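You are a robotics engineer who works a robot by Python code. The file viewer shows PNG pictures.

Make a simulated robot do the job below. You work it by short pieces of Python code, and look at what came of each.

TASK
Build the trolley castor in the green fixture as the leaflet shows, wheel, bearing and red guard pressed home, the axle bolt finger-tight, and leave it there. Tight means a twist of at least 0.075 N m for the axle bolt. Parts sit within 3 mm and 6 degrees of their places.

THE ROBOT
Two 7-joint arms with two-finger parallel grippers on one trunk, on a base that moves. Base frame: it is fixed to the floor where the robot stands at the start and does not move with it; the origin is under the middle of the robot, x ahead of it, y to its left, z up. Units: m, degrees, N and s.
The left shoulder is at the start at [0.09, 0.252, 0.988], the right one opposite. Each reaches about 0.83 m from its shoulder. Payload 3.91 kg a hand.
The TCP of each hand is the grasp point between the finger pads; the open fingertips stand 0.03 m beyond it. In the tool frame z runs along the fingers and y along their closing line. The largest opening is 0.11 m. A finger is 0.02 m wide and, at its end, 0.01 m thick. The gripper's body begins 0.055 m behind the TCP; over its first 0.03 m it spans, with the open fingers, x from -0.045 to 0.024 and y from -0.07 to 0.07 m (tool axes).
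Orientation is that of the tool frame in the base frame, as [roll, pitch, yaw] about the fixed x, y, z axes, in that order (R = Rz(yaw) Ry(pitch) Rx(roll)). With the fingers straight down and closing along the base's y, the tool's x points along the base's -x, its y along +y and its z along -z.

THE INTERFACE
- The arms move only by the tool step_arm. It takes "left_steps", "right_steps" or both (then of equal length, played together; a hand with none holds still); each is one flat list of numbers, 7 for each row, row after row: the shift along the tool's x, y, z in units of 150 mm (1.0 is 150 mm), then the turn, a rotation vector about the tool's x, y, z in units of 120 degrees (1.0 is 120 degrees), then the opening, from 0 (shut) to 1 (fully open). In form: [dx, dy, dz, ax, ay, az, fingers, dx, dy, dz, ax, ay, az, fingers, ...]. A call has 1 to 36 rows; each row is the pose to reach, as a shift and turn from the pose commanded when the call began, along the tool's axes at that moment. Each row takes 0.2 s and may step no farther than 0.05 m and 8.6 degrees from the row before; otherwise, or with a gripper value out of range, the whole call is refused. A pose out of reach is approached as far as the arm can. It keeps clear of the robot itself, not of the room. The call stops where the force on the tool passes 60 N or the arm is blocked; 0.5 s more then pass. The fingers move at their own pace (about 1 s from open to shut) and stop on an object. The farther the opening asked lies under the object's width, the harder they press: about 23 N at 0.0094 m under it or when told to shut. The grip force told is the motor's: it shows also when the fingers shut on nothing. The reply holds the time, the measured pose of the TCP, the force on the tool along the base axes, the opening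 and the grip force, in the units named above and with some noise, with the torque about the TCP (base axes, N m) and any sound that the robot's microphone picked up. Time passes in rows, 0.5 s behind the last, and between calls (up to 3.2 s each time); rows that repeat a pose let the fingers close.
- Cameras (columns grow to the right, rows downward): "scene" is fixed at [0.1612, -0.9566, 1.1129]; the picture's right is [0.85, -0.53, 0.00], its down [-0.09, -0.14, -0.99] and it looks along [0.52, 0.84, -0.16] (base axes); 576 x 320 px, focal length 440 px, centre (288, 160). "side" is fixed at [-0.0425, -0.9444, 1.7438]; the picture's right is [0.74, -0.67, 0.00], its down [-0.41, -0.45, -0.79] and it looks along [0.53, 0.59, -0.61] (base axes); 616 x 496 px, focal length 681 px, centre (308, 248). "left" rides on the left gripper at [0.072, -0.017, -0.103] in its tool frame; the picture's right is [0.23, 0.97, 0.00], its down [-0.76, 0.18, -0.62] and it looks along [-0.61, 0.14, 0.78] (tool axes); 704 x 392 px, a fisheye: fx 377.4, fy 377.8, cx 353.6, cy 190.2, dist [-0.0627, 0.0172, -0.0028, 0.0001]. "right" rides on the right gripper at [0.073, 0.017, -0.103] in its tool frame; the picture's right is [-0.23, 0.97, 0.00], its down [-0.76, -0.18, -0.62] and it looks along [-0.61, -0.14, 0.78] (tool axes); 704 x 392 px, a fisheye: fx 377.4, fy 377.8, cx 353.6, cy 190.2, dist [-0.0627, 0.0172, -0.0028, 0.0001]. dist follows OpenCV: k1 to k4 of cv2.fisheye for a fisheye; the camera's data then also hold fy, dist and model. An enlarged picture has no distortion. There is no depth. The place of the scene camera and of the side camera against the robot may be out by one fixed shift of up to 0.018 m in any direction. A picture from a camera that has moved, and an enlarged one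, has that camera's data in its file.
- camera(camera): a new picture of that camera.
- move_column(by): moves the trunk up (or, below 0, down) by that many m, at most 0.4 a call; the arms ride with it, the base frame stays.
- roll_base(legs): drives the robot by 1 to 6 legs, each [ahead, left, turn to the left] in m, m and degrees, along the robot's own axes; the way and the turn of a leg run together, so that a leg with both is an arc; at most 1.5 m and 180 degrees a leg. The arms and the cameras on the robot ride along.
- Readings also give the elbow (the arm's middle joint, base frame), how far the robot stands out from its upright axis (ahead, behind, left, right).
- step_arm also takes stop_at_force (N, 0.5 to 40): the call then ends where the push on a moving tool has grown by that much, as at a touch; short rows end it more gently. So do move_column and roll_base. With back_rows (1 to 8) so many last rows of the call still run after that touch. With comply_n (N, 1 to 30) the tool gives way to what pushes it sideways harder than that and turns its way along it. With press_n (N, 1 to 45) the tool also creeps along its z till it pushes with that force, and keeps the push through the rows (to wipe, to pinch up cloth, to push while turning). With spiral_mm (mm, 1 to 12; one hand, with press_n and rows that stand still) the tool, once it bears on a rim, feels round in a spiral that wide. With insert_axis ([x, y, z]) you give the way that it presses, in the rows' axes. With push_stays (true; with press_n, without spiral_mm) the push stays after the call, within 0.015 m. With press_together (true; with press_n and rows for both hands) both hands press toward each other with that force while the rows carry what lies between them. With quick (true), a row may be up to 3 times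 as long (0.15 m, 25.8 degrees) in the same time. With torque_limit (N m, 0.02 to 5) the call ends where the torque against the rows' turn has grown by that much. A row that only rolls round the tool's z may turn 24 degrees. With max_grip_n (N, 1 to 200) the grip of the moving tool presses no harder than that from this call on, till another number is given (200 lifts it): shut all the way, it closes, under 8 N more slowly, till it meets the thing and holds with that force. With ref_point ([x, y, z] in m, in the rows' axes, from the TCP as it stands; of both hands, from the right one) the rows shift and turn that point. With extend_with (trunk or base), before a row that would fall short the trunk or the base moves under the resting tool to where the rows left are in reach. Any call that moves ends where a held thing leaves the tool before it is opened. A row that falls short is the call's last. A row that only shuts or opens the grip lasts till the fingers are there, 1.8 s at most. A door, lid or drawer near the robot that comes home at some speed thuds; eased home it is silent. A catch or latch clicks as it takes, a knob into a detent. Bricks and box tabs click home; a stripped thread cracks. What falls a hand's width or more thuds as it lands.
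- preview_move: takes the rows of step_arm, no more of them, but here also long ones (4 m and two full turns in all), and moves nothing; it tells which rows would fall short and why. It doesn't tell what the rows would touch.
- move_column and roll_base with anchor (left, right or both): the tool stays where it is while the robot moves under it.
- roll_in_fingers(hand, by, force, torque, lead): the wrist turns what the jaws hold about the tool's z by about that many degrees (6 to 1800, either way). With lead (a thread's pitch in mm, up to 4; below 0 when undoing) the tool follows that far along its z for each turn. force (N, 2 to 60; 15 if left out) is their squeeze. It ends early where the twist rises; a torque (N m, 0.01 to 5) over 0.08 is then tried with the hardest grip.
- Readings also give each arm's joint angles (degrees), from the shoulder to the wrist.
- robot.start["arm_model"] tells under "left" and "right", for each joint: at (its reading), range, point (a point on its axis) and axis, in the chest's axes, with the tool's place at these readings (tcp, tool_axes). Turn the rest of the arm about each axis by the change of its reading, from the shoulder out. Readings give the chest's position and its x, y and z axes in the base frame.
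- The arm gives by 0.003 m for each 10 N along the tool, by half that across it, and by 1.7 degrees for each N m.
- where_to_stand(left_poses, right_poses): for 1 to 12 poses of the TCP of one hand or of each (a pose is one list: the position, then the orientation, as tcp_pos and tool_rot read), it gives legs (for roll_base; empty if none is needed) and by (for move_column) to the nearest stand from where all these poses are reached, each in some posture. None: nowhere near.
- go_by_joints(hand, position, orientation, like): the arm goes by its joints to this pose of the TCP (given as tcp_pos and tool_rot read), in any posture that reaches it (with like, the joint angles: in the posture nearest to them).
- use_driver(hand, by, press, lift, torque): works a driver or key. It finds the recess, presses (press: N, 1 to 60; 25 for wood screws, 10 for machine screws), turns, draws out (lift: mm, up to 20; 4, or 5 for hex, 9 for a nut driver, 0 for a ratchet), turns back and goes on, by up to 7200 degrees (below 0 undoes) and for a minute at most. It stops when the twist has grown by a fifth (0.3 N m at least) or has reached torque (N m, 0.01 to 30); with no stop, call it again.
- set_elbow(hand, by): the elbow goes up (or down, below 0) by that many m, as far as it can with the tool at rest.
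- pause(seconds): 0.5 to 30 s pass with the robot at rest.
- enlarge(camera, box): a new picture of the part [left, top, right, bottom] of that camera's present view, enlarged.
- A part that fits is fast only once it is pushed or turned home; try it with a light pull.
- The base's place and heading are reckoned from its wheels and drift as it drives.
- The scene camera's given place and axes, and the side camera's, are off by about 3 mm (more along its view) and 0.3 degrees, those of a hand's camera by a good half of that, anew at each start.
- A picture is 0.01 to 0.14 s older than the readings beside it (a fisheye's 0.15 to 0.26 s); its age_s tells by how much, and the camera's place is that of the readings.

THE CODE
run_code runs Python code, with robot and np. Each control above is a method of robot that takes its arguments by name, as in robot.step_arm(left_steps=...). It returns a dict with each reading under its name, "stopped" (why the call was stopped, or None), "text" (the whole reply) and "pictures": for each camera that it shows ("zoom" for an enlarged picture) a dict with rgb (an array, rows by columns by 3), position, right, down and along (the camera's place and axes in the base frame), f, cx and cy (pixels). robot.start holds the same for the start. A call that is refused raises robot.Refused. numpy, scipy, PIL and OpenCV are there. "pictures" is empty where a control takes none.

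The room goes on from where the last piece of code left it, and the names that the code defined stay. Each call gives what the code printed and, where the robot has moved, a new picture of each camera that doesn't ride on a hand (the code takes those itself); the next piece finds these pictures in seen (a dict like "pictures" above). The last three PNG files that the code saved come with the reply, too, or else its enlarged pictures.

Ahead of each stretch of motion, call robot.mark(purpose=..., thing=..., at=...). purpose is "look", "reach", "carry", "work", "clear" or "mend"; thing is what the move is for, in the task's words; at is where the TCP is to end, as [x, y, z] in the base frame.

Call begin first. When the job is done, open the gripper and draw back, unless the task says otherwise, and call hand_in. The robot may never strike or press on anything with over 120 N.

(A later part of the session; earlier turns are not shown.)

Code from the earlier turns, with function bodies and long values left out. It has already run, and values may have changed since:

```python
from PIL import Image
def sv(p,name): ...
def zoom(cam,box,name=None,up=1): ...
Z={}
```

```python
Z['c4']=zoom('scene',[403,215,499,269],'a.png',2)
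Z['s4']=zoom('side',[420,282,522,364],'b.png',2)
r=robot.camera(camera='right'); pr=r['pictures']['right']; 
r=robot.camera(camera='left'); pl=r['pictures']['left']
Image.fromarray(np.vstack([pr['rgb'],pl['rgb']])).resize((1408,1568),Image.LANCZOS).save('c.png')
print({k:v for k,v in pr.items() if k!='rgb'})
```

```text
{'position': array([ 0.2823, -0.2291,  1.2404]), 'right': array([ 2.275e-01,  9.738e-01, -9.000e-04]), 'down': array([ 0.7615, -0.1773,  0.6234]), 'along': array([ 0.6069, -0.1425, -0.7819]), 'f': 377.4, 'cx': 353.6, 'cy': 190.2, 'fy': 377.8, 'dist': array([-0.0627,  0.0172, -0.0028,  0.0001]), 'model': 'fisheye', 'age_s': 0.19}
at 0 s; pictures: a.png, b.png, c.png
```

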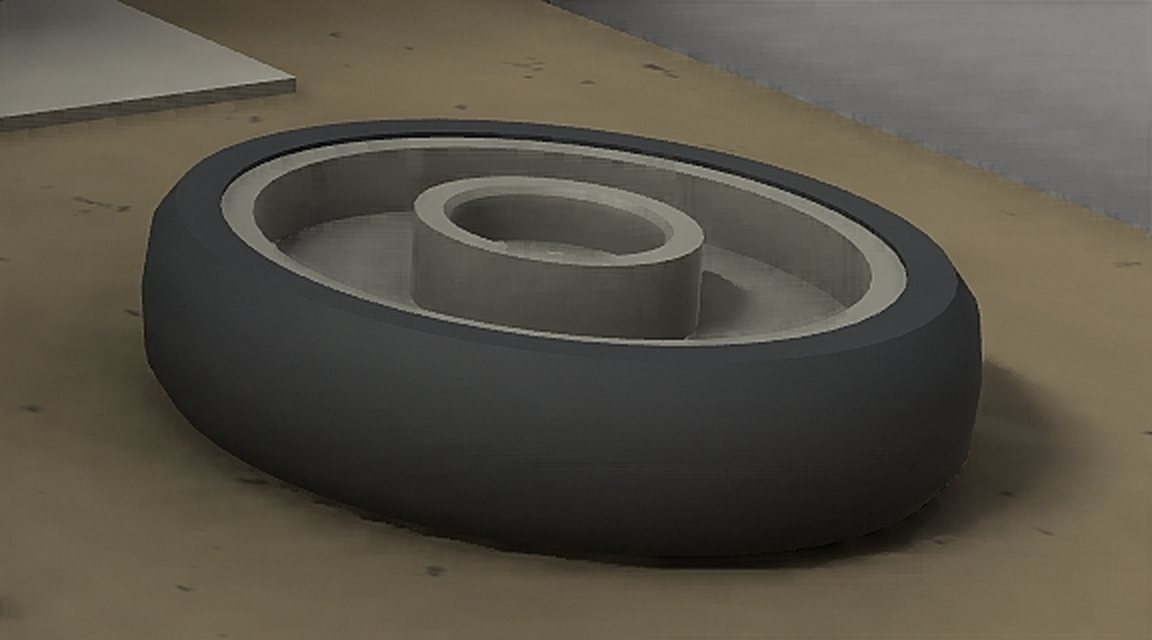

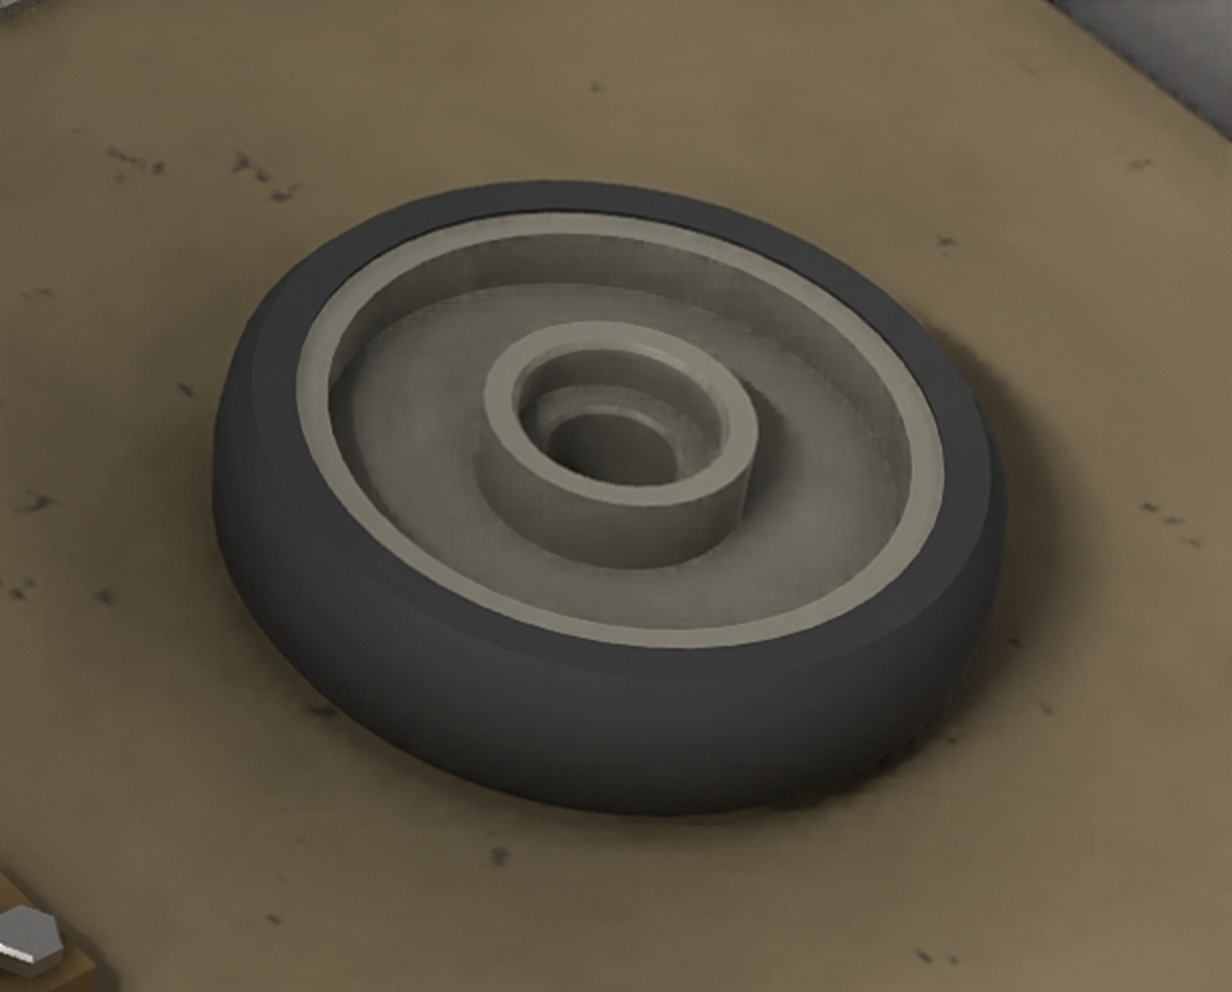

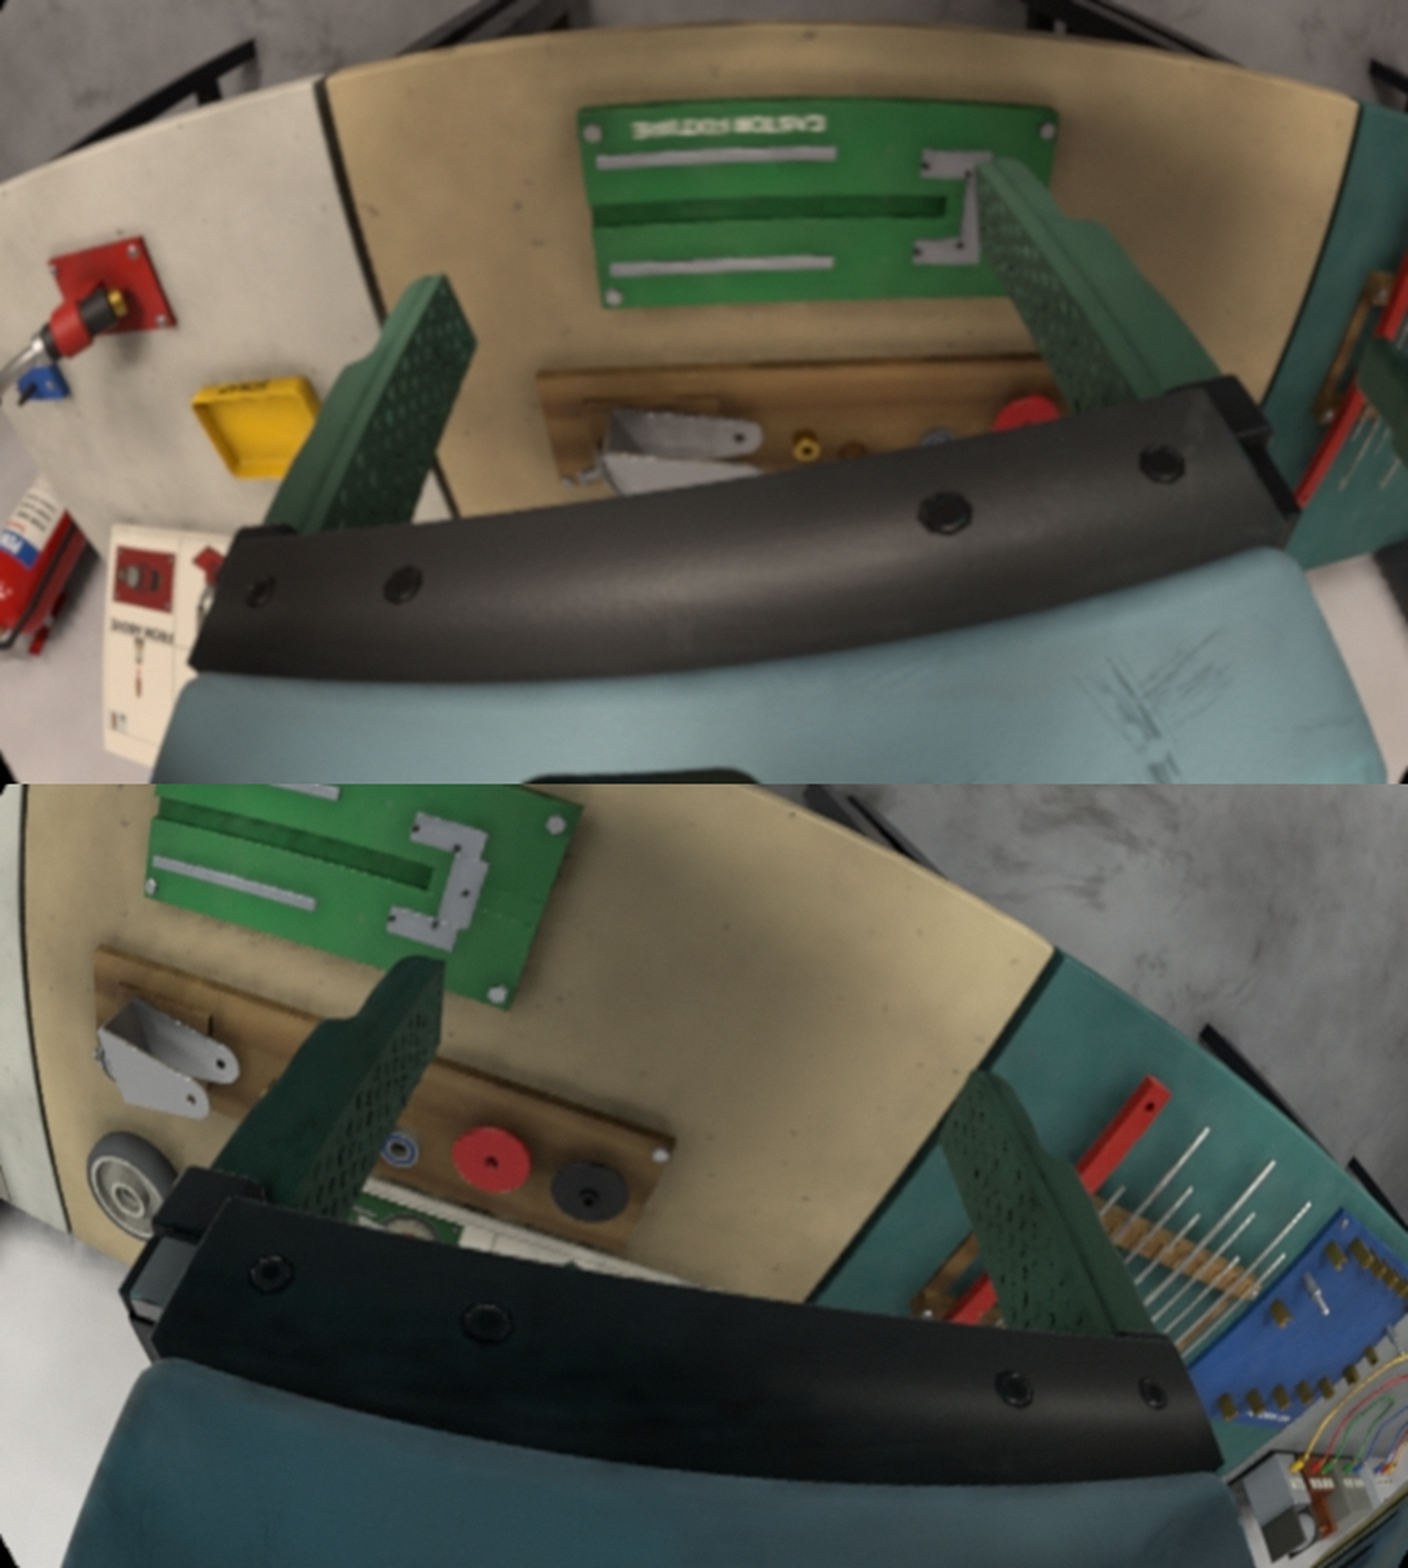

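```python
Z['r1']=zoom('right',[400,35,560,160],'a.png',2)
Z['l1']=zoom('left',[170,0,310,125],'b.png',2)
Z['l2']=zoom('left',[170,145,350,245],'c.png',2)
for k in ['r1','l1','l2']:
    print({kk:v for kk,v in Z[k].items() if kk!='rgb'}, Z[k]['rgb'].shape)
```

```text
{'position': array([ 0.2823, -0.2291,  1.2404]), 'right': array([ 2.275e-01,  9.738e-01, -9.000e-04]), 'down': array([ 0.7615, -0.1773,  0.6234]), 'along': array([ 0.6069, -0.1425, -0.7819]), 'f': 1271.8, 'cx': -158.1, 'cy': 726.6, 'age_s': 0.19} (704, 704, 3)
{'position': array([0.358 , 0.0077, 1.234 ]), 'right': array([-2.300e-01,  9.732e-01, -4.000e-04]), 'down': array([0.7605, 0.18  , 0.6239]), 'along': array([ 0.6073,  0.1432, -0.7815]), 'f': 1429.9, 'cx': 871.9, 'cy': 928.7, 'age_s': 0.166} (704, 704, 3)
{'position': array([0.358 , 0.0077, 1.234 ]), 'right': array([-2.300e-01,  9.732e-01, -4.000e-04]), 'down': array([0.7605, 0.18  , 0.6239]), 'along': array([ 0.6073,  0.1432, -0.7815]), 'f': 1318.6, 'cx': 716.3, 'cy': 333.0, 'age_s': 0.166} (704, 704, 3)
at 0 s; pictures: a.png, b.png, c.png
```

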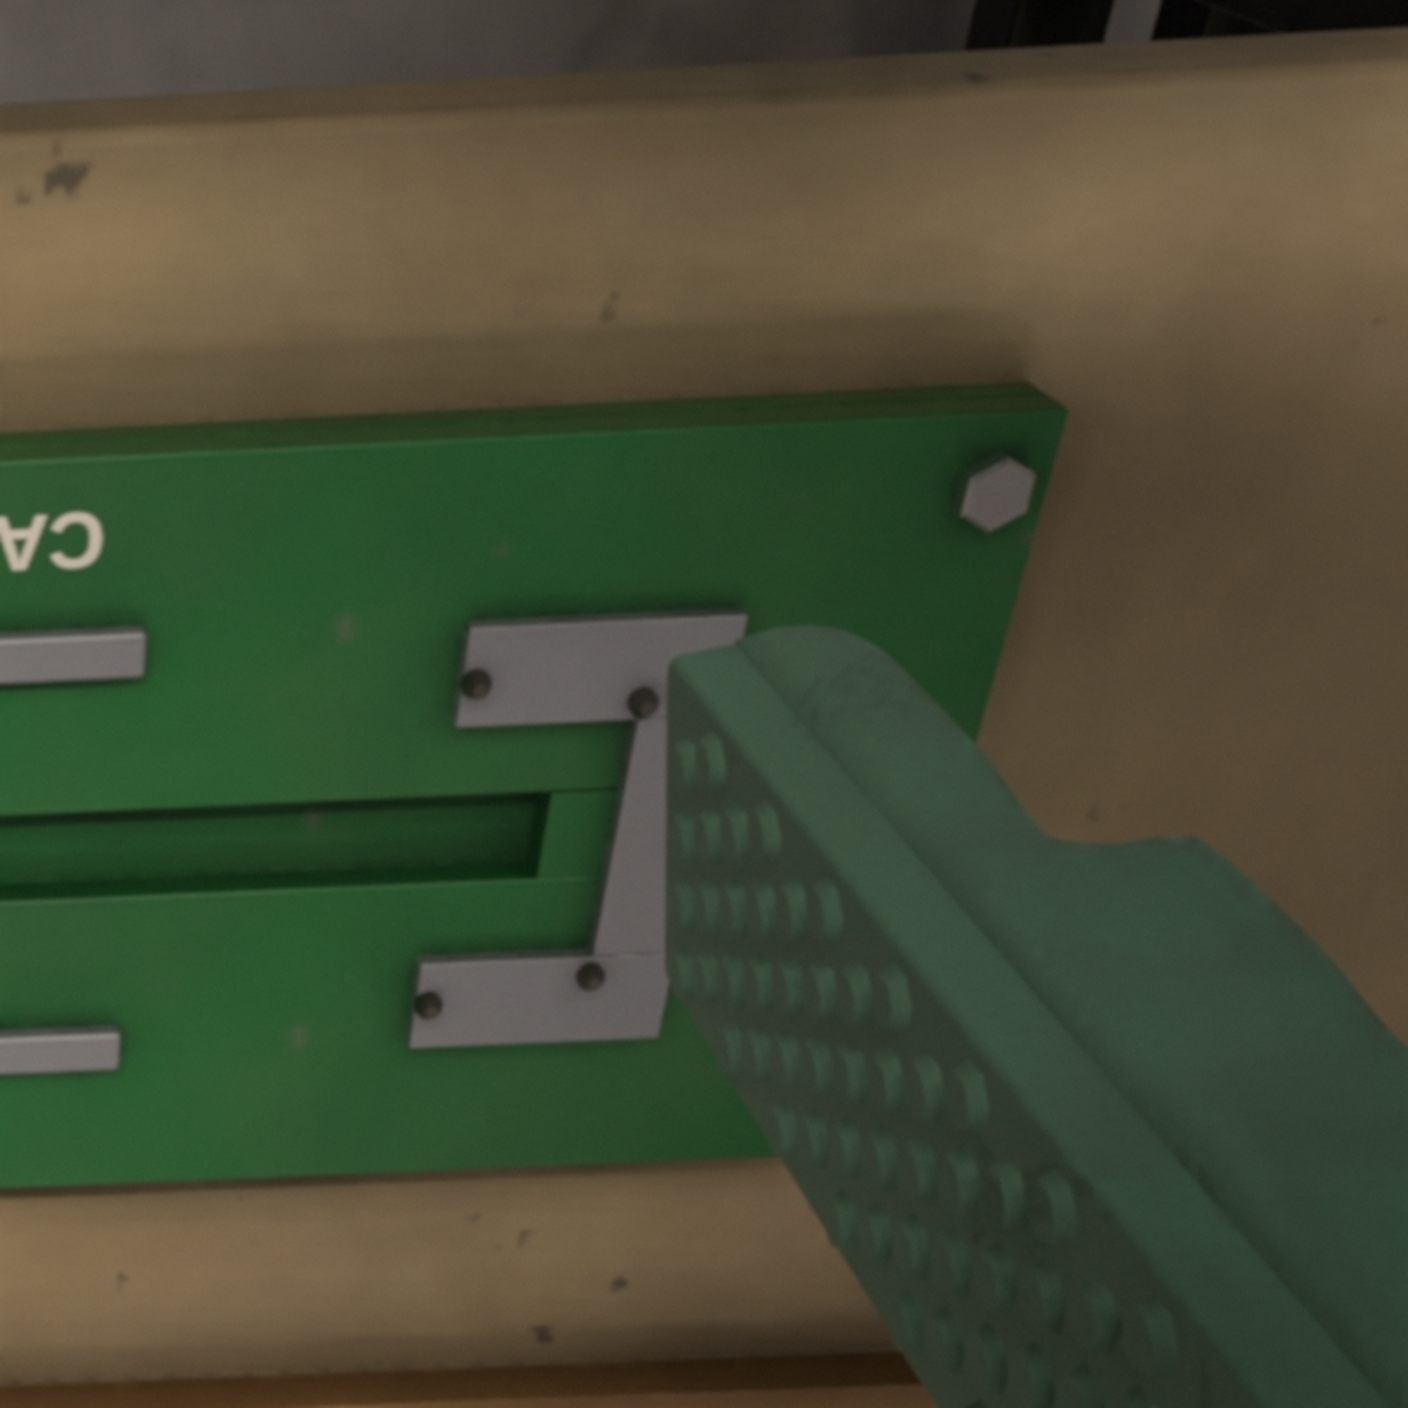

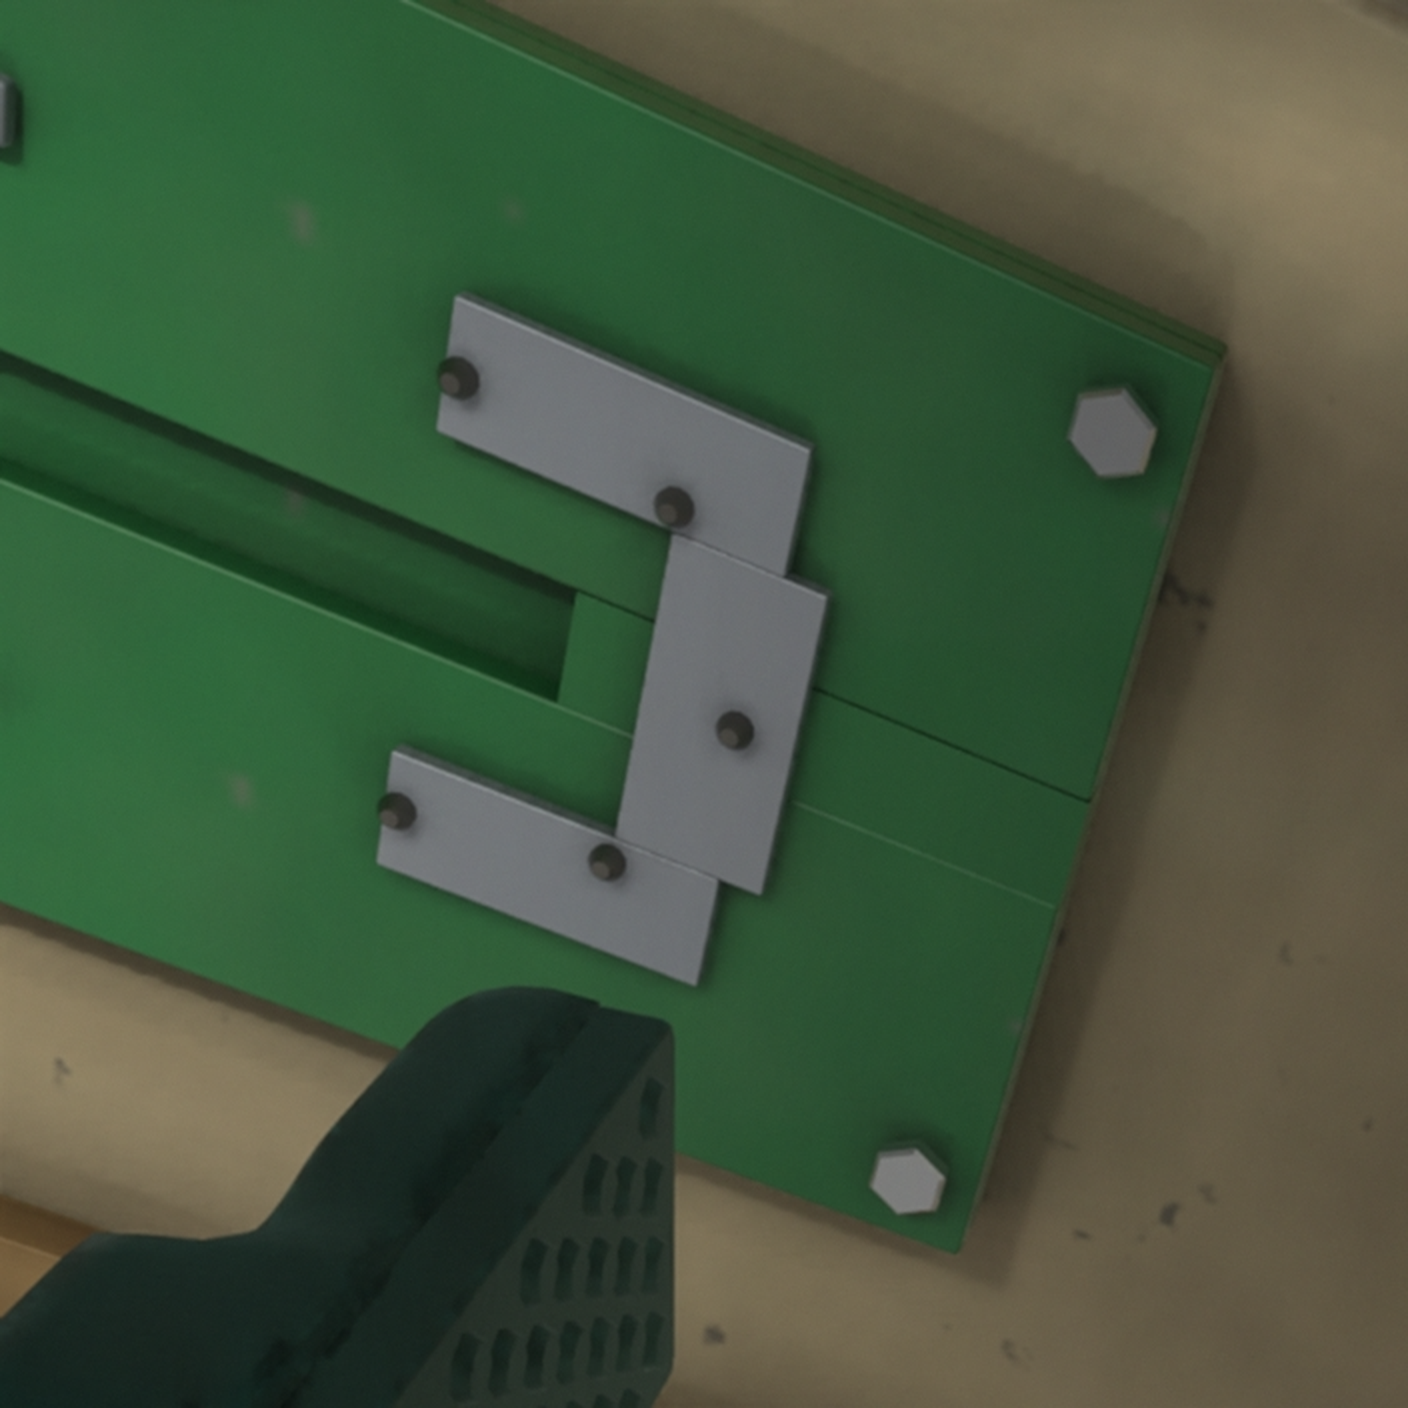

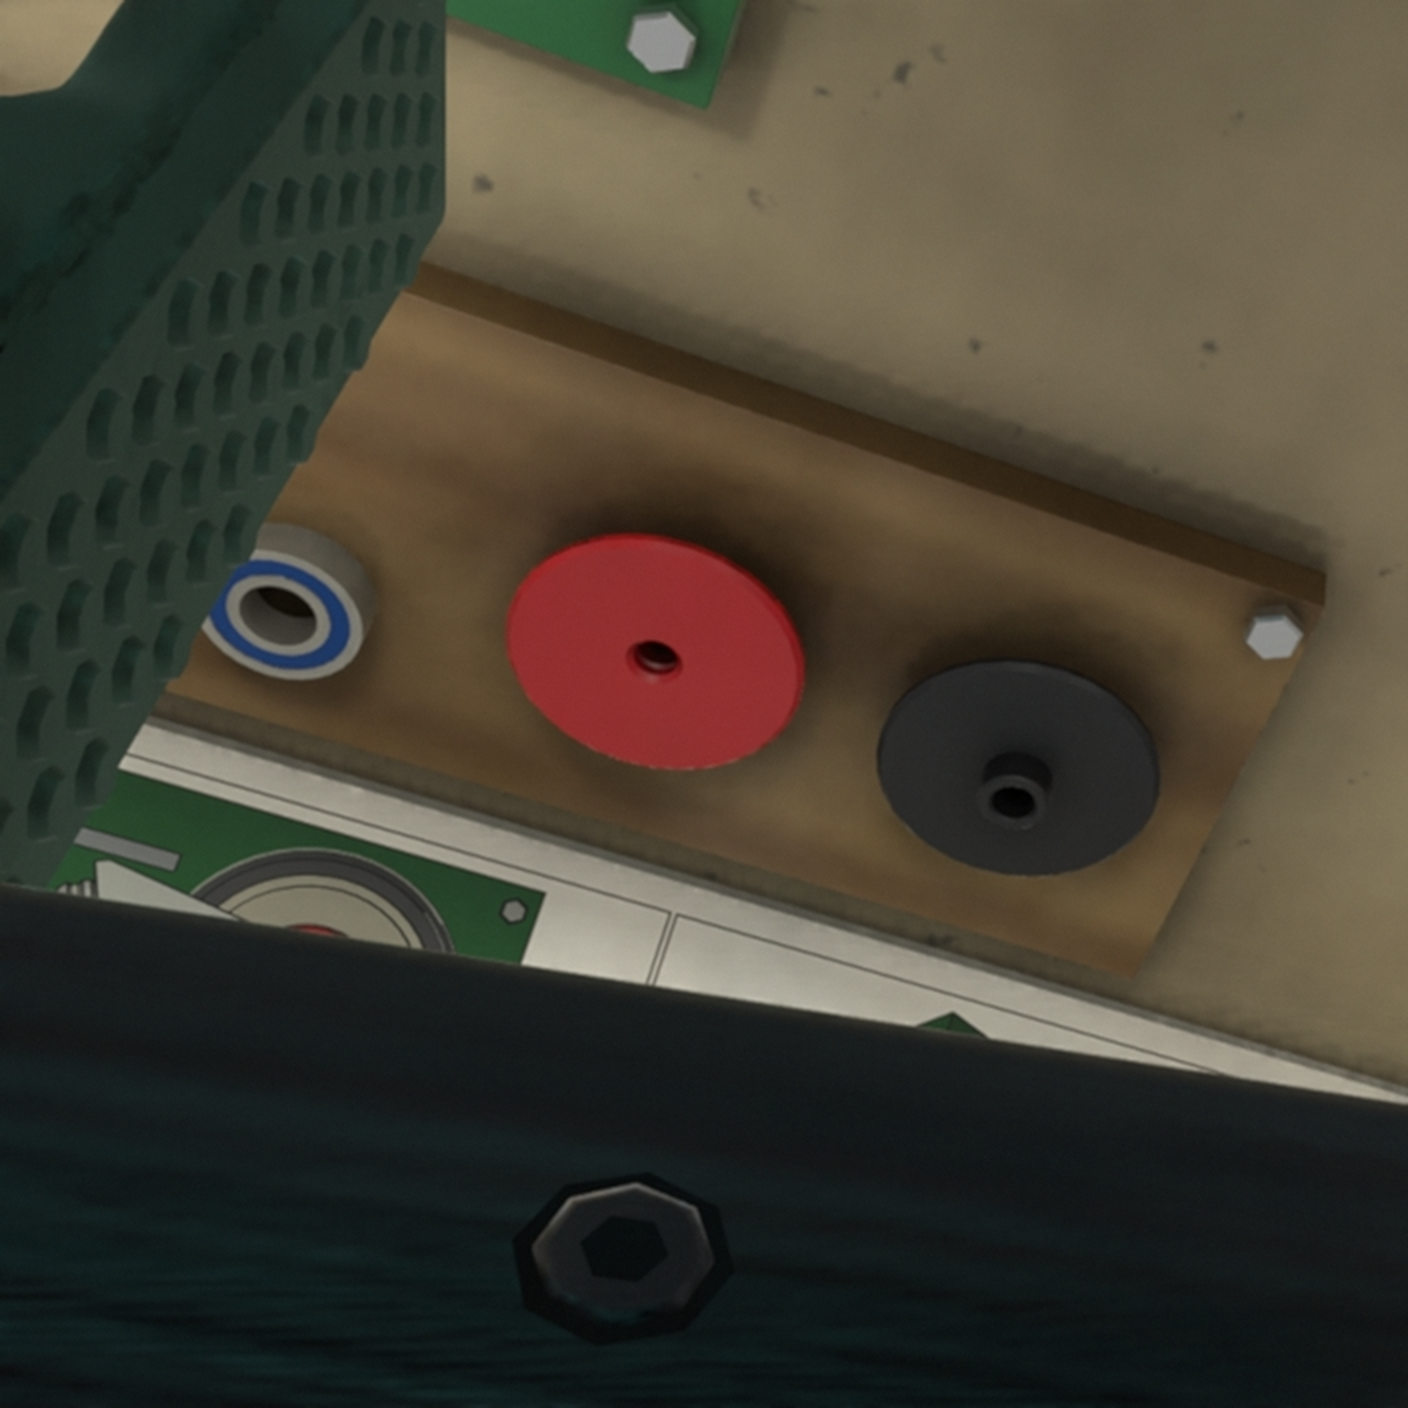

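```python
Z['r2']=zoom('right',[280,35,430,165],'a.png',2)
Z['l3']=zoom('left',[30,70,150,240],'b.png',2)
Z['r3']=zoom('right',[265,170,445,260],'c.png',2)
```

```text
at 0 s; pictures: a.png, b.png, c.png
```

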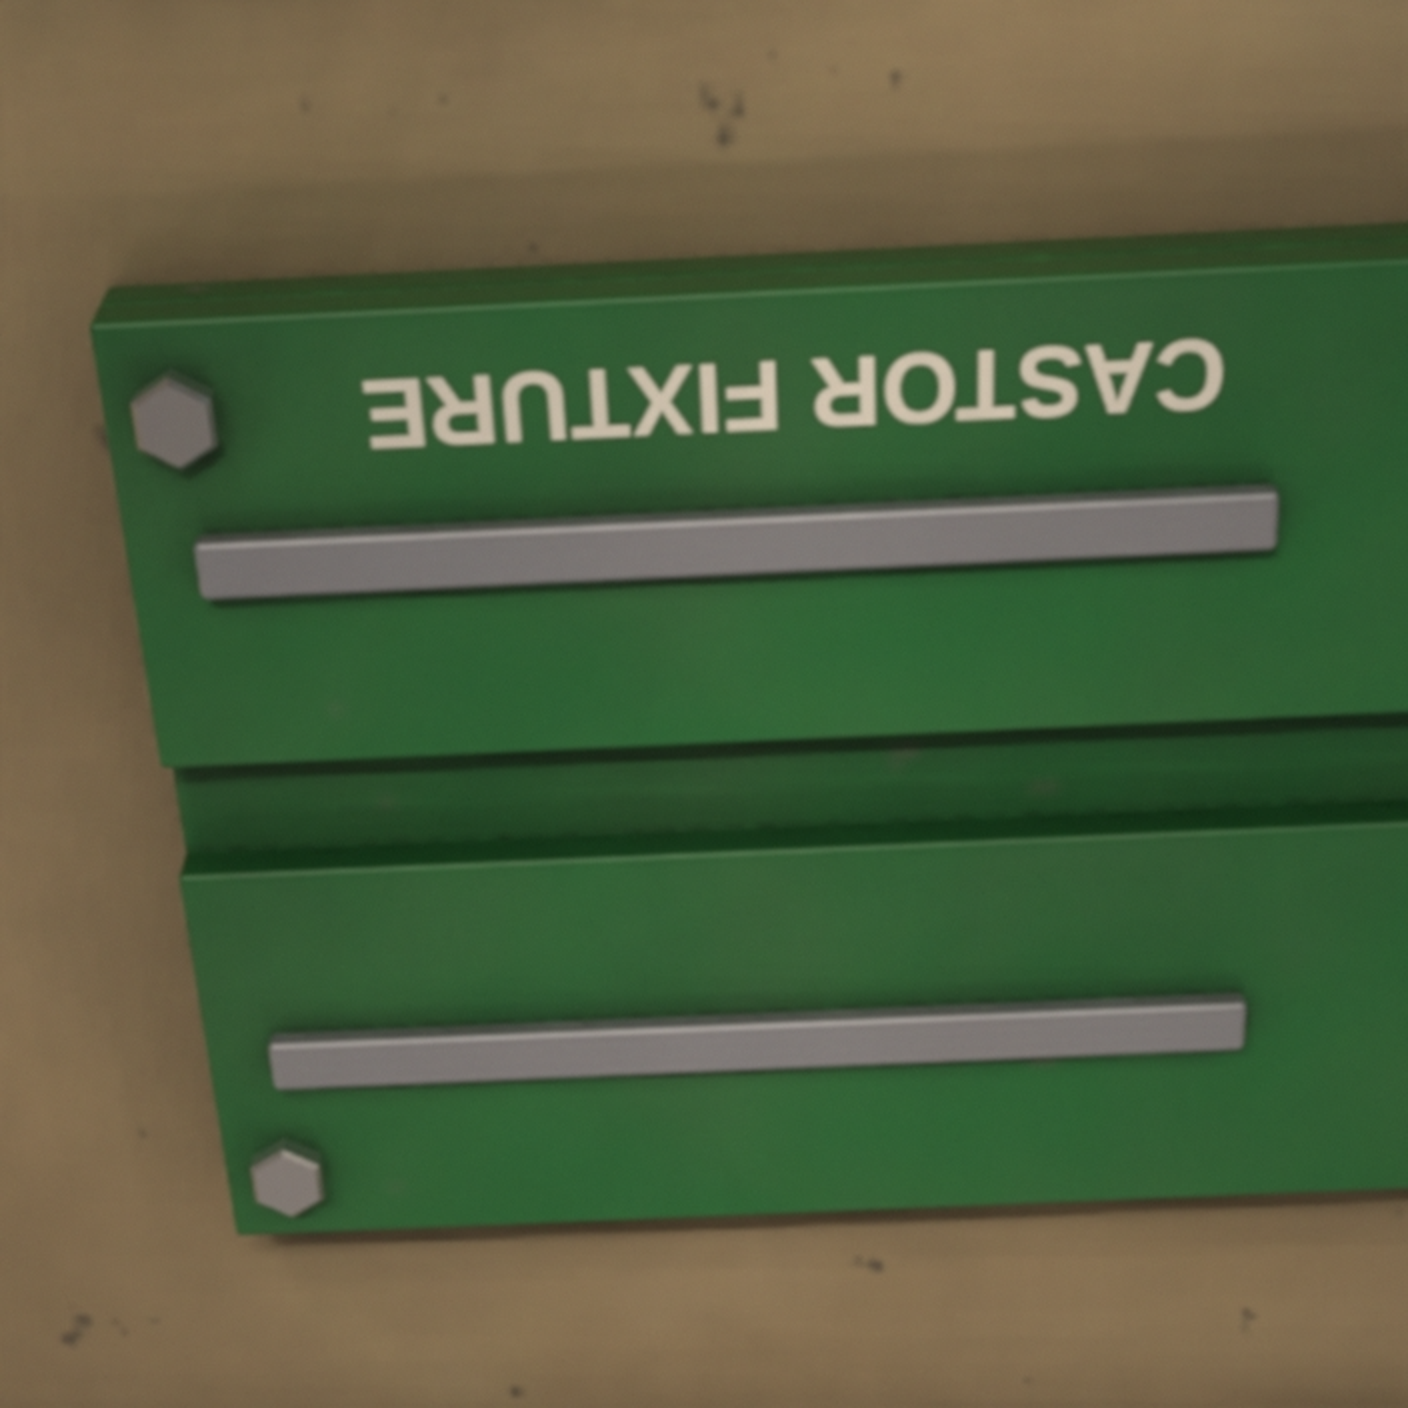

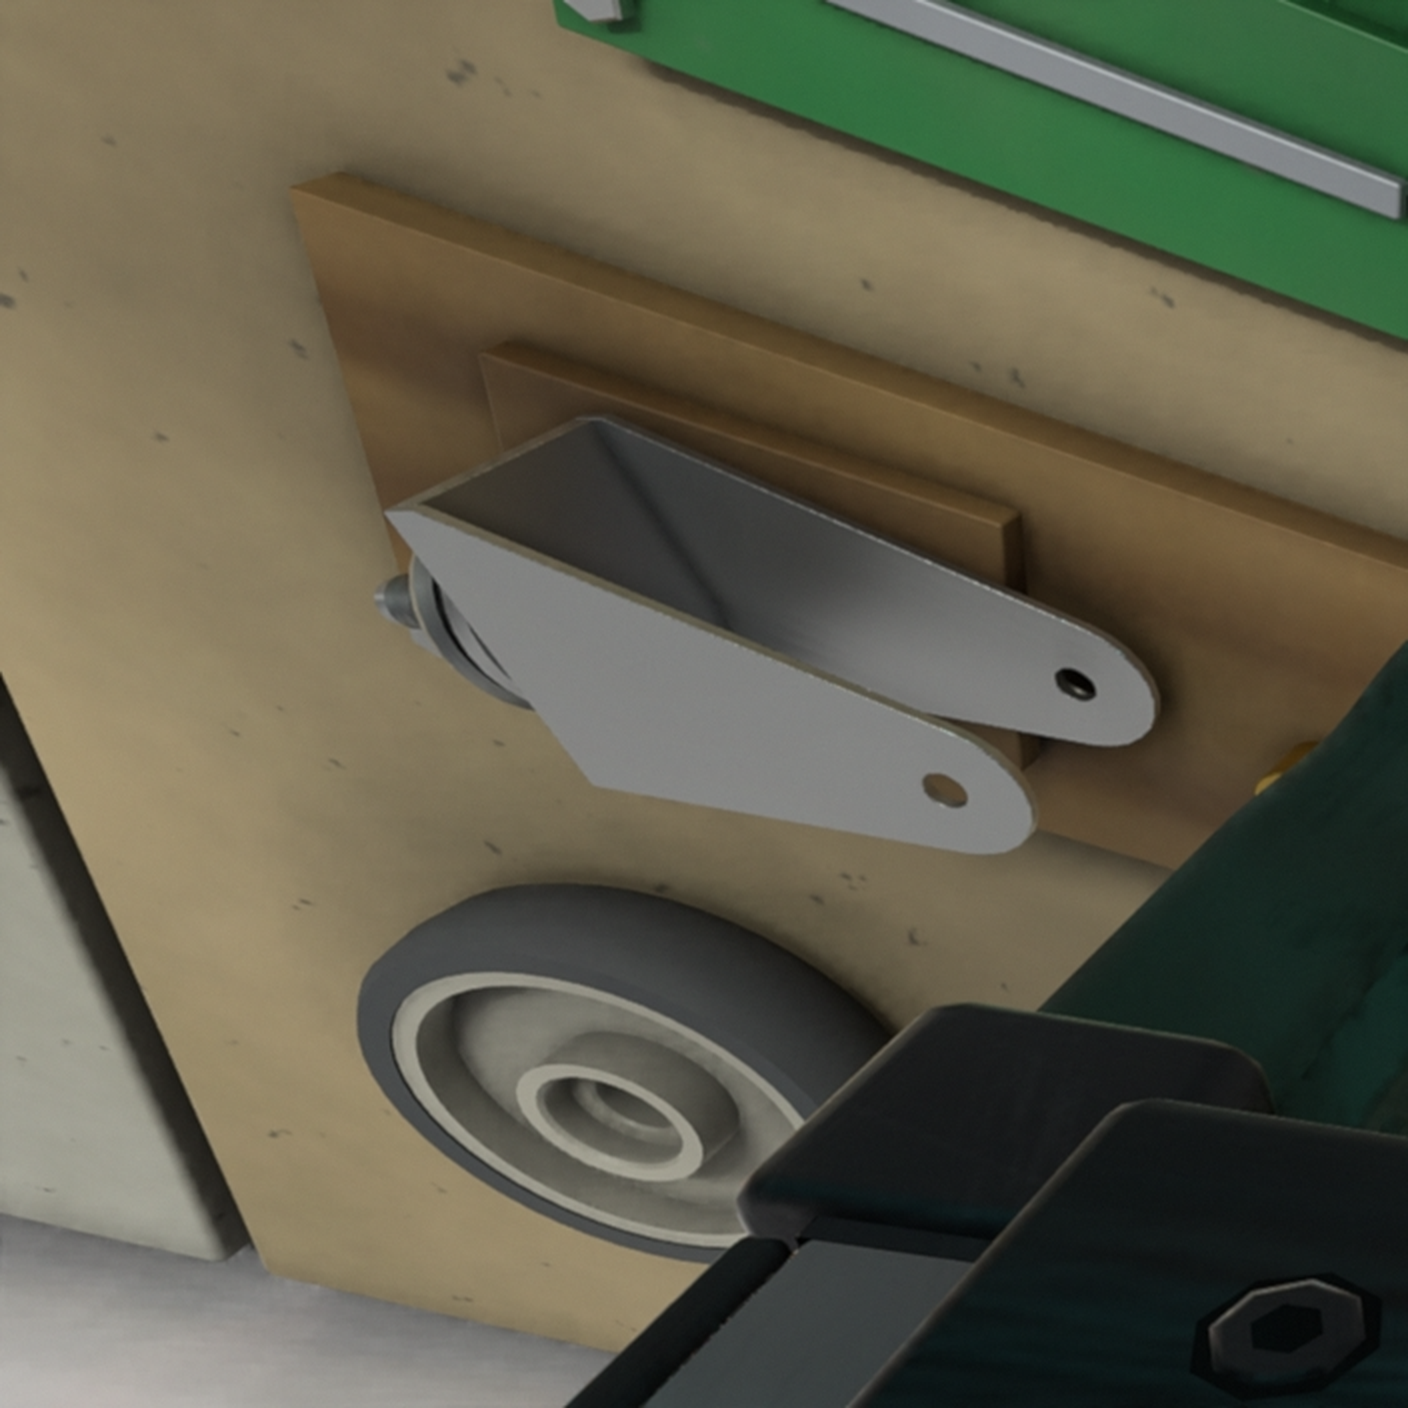

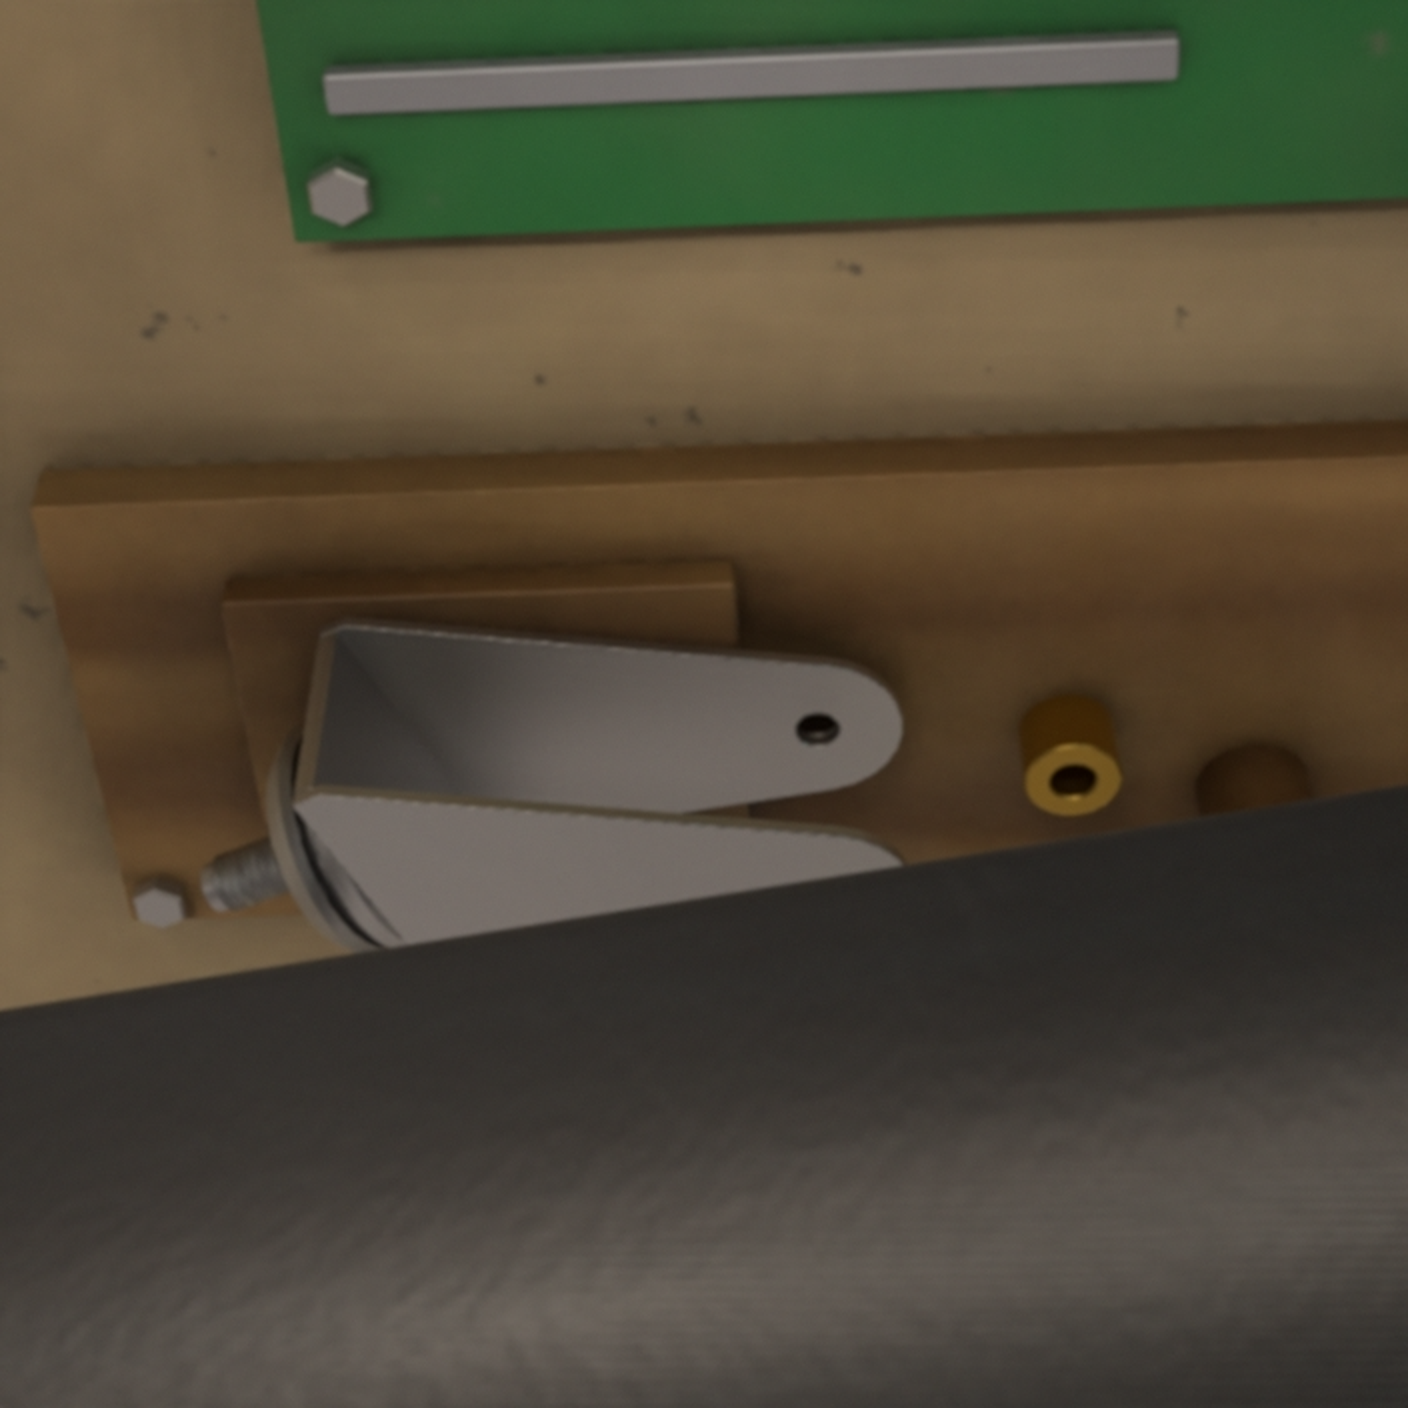

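```python
Z['s5']=zoom('side',[225,325,340,420],'a.png',2)
```

```text
at 0 s; pictures: a.png
```

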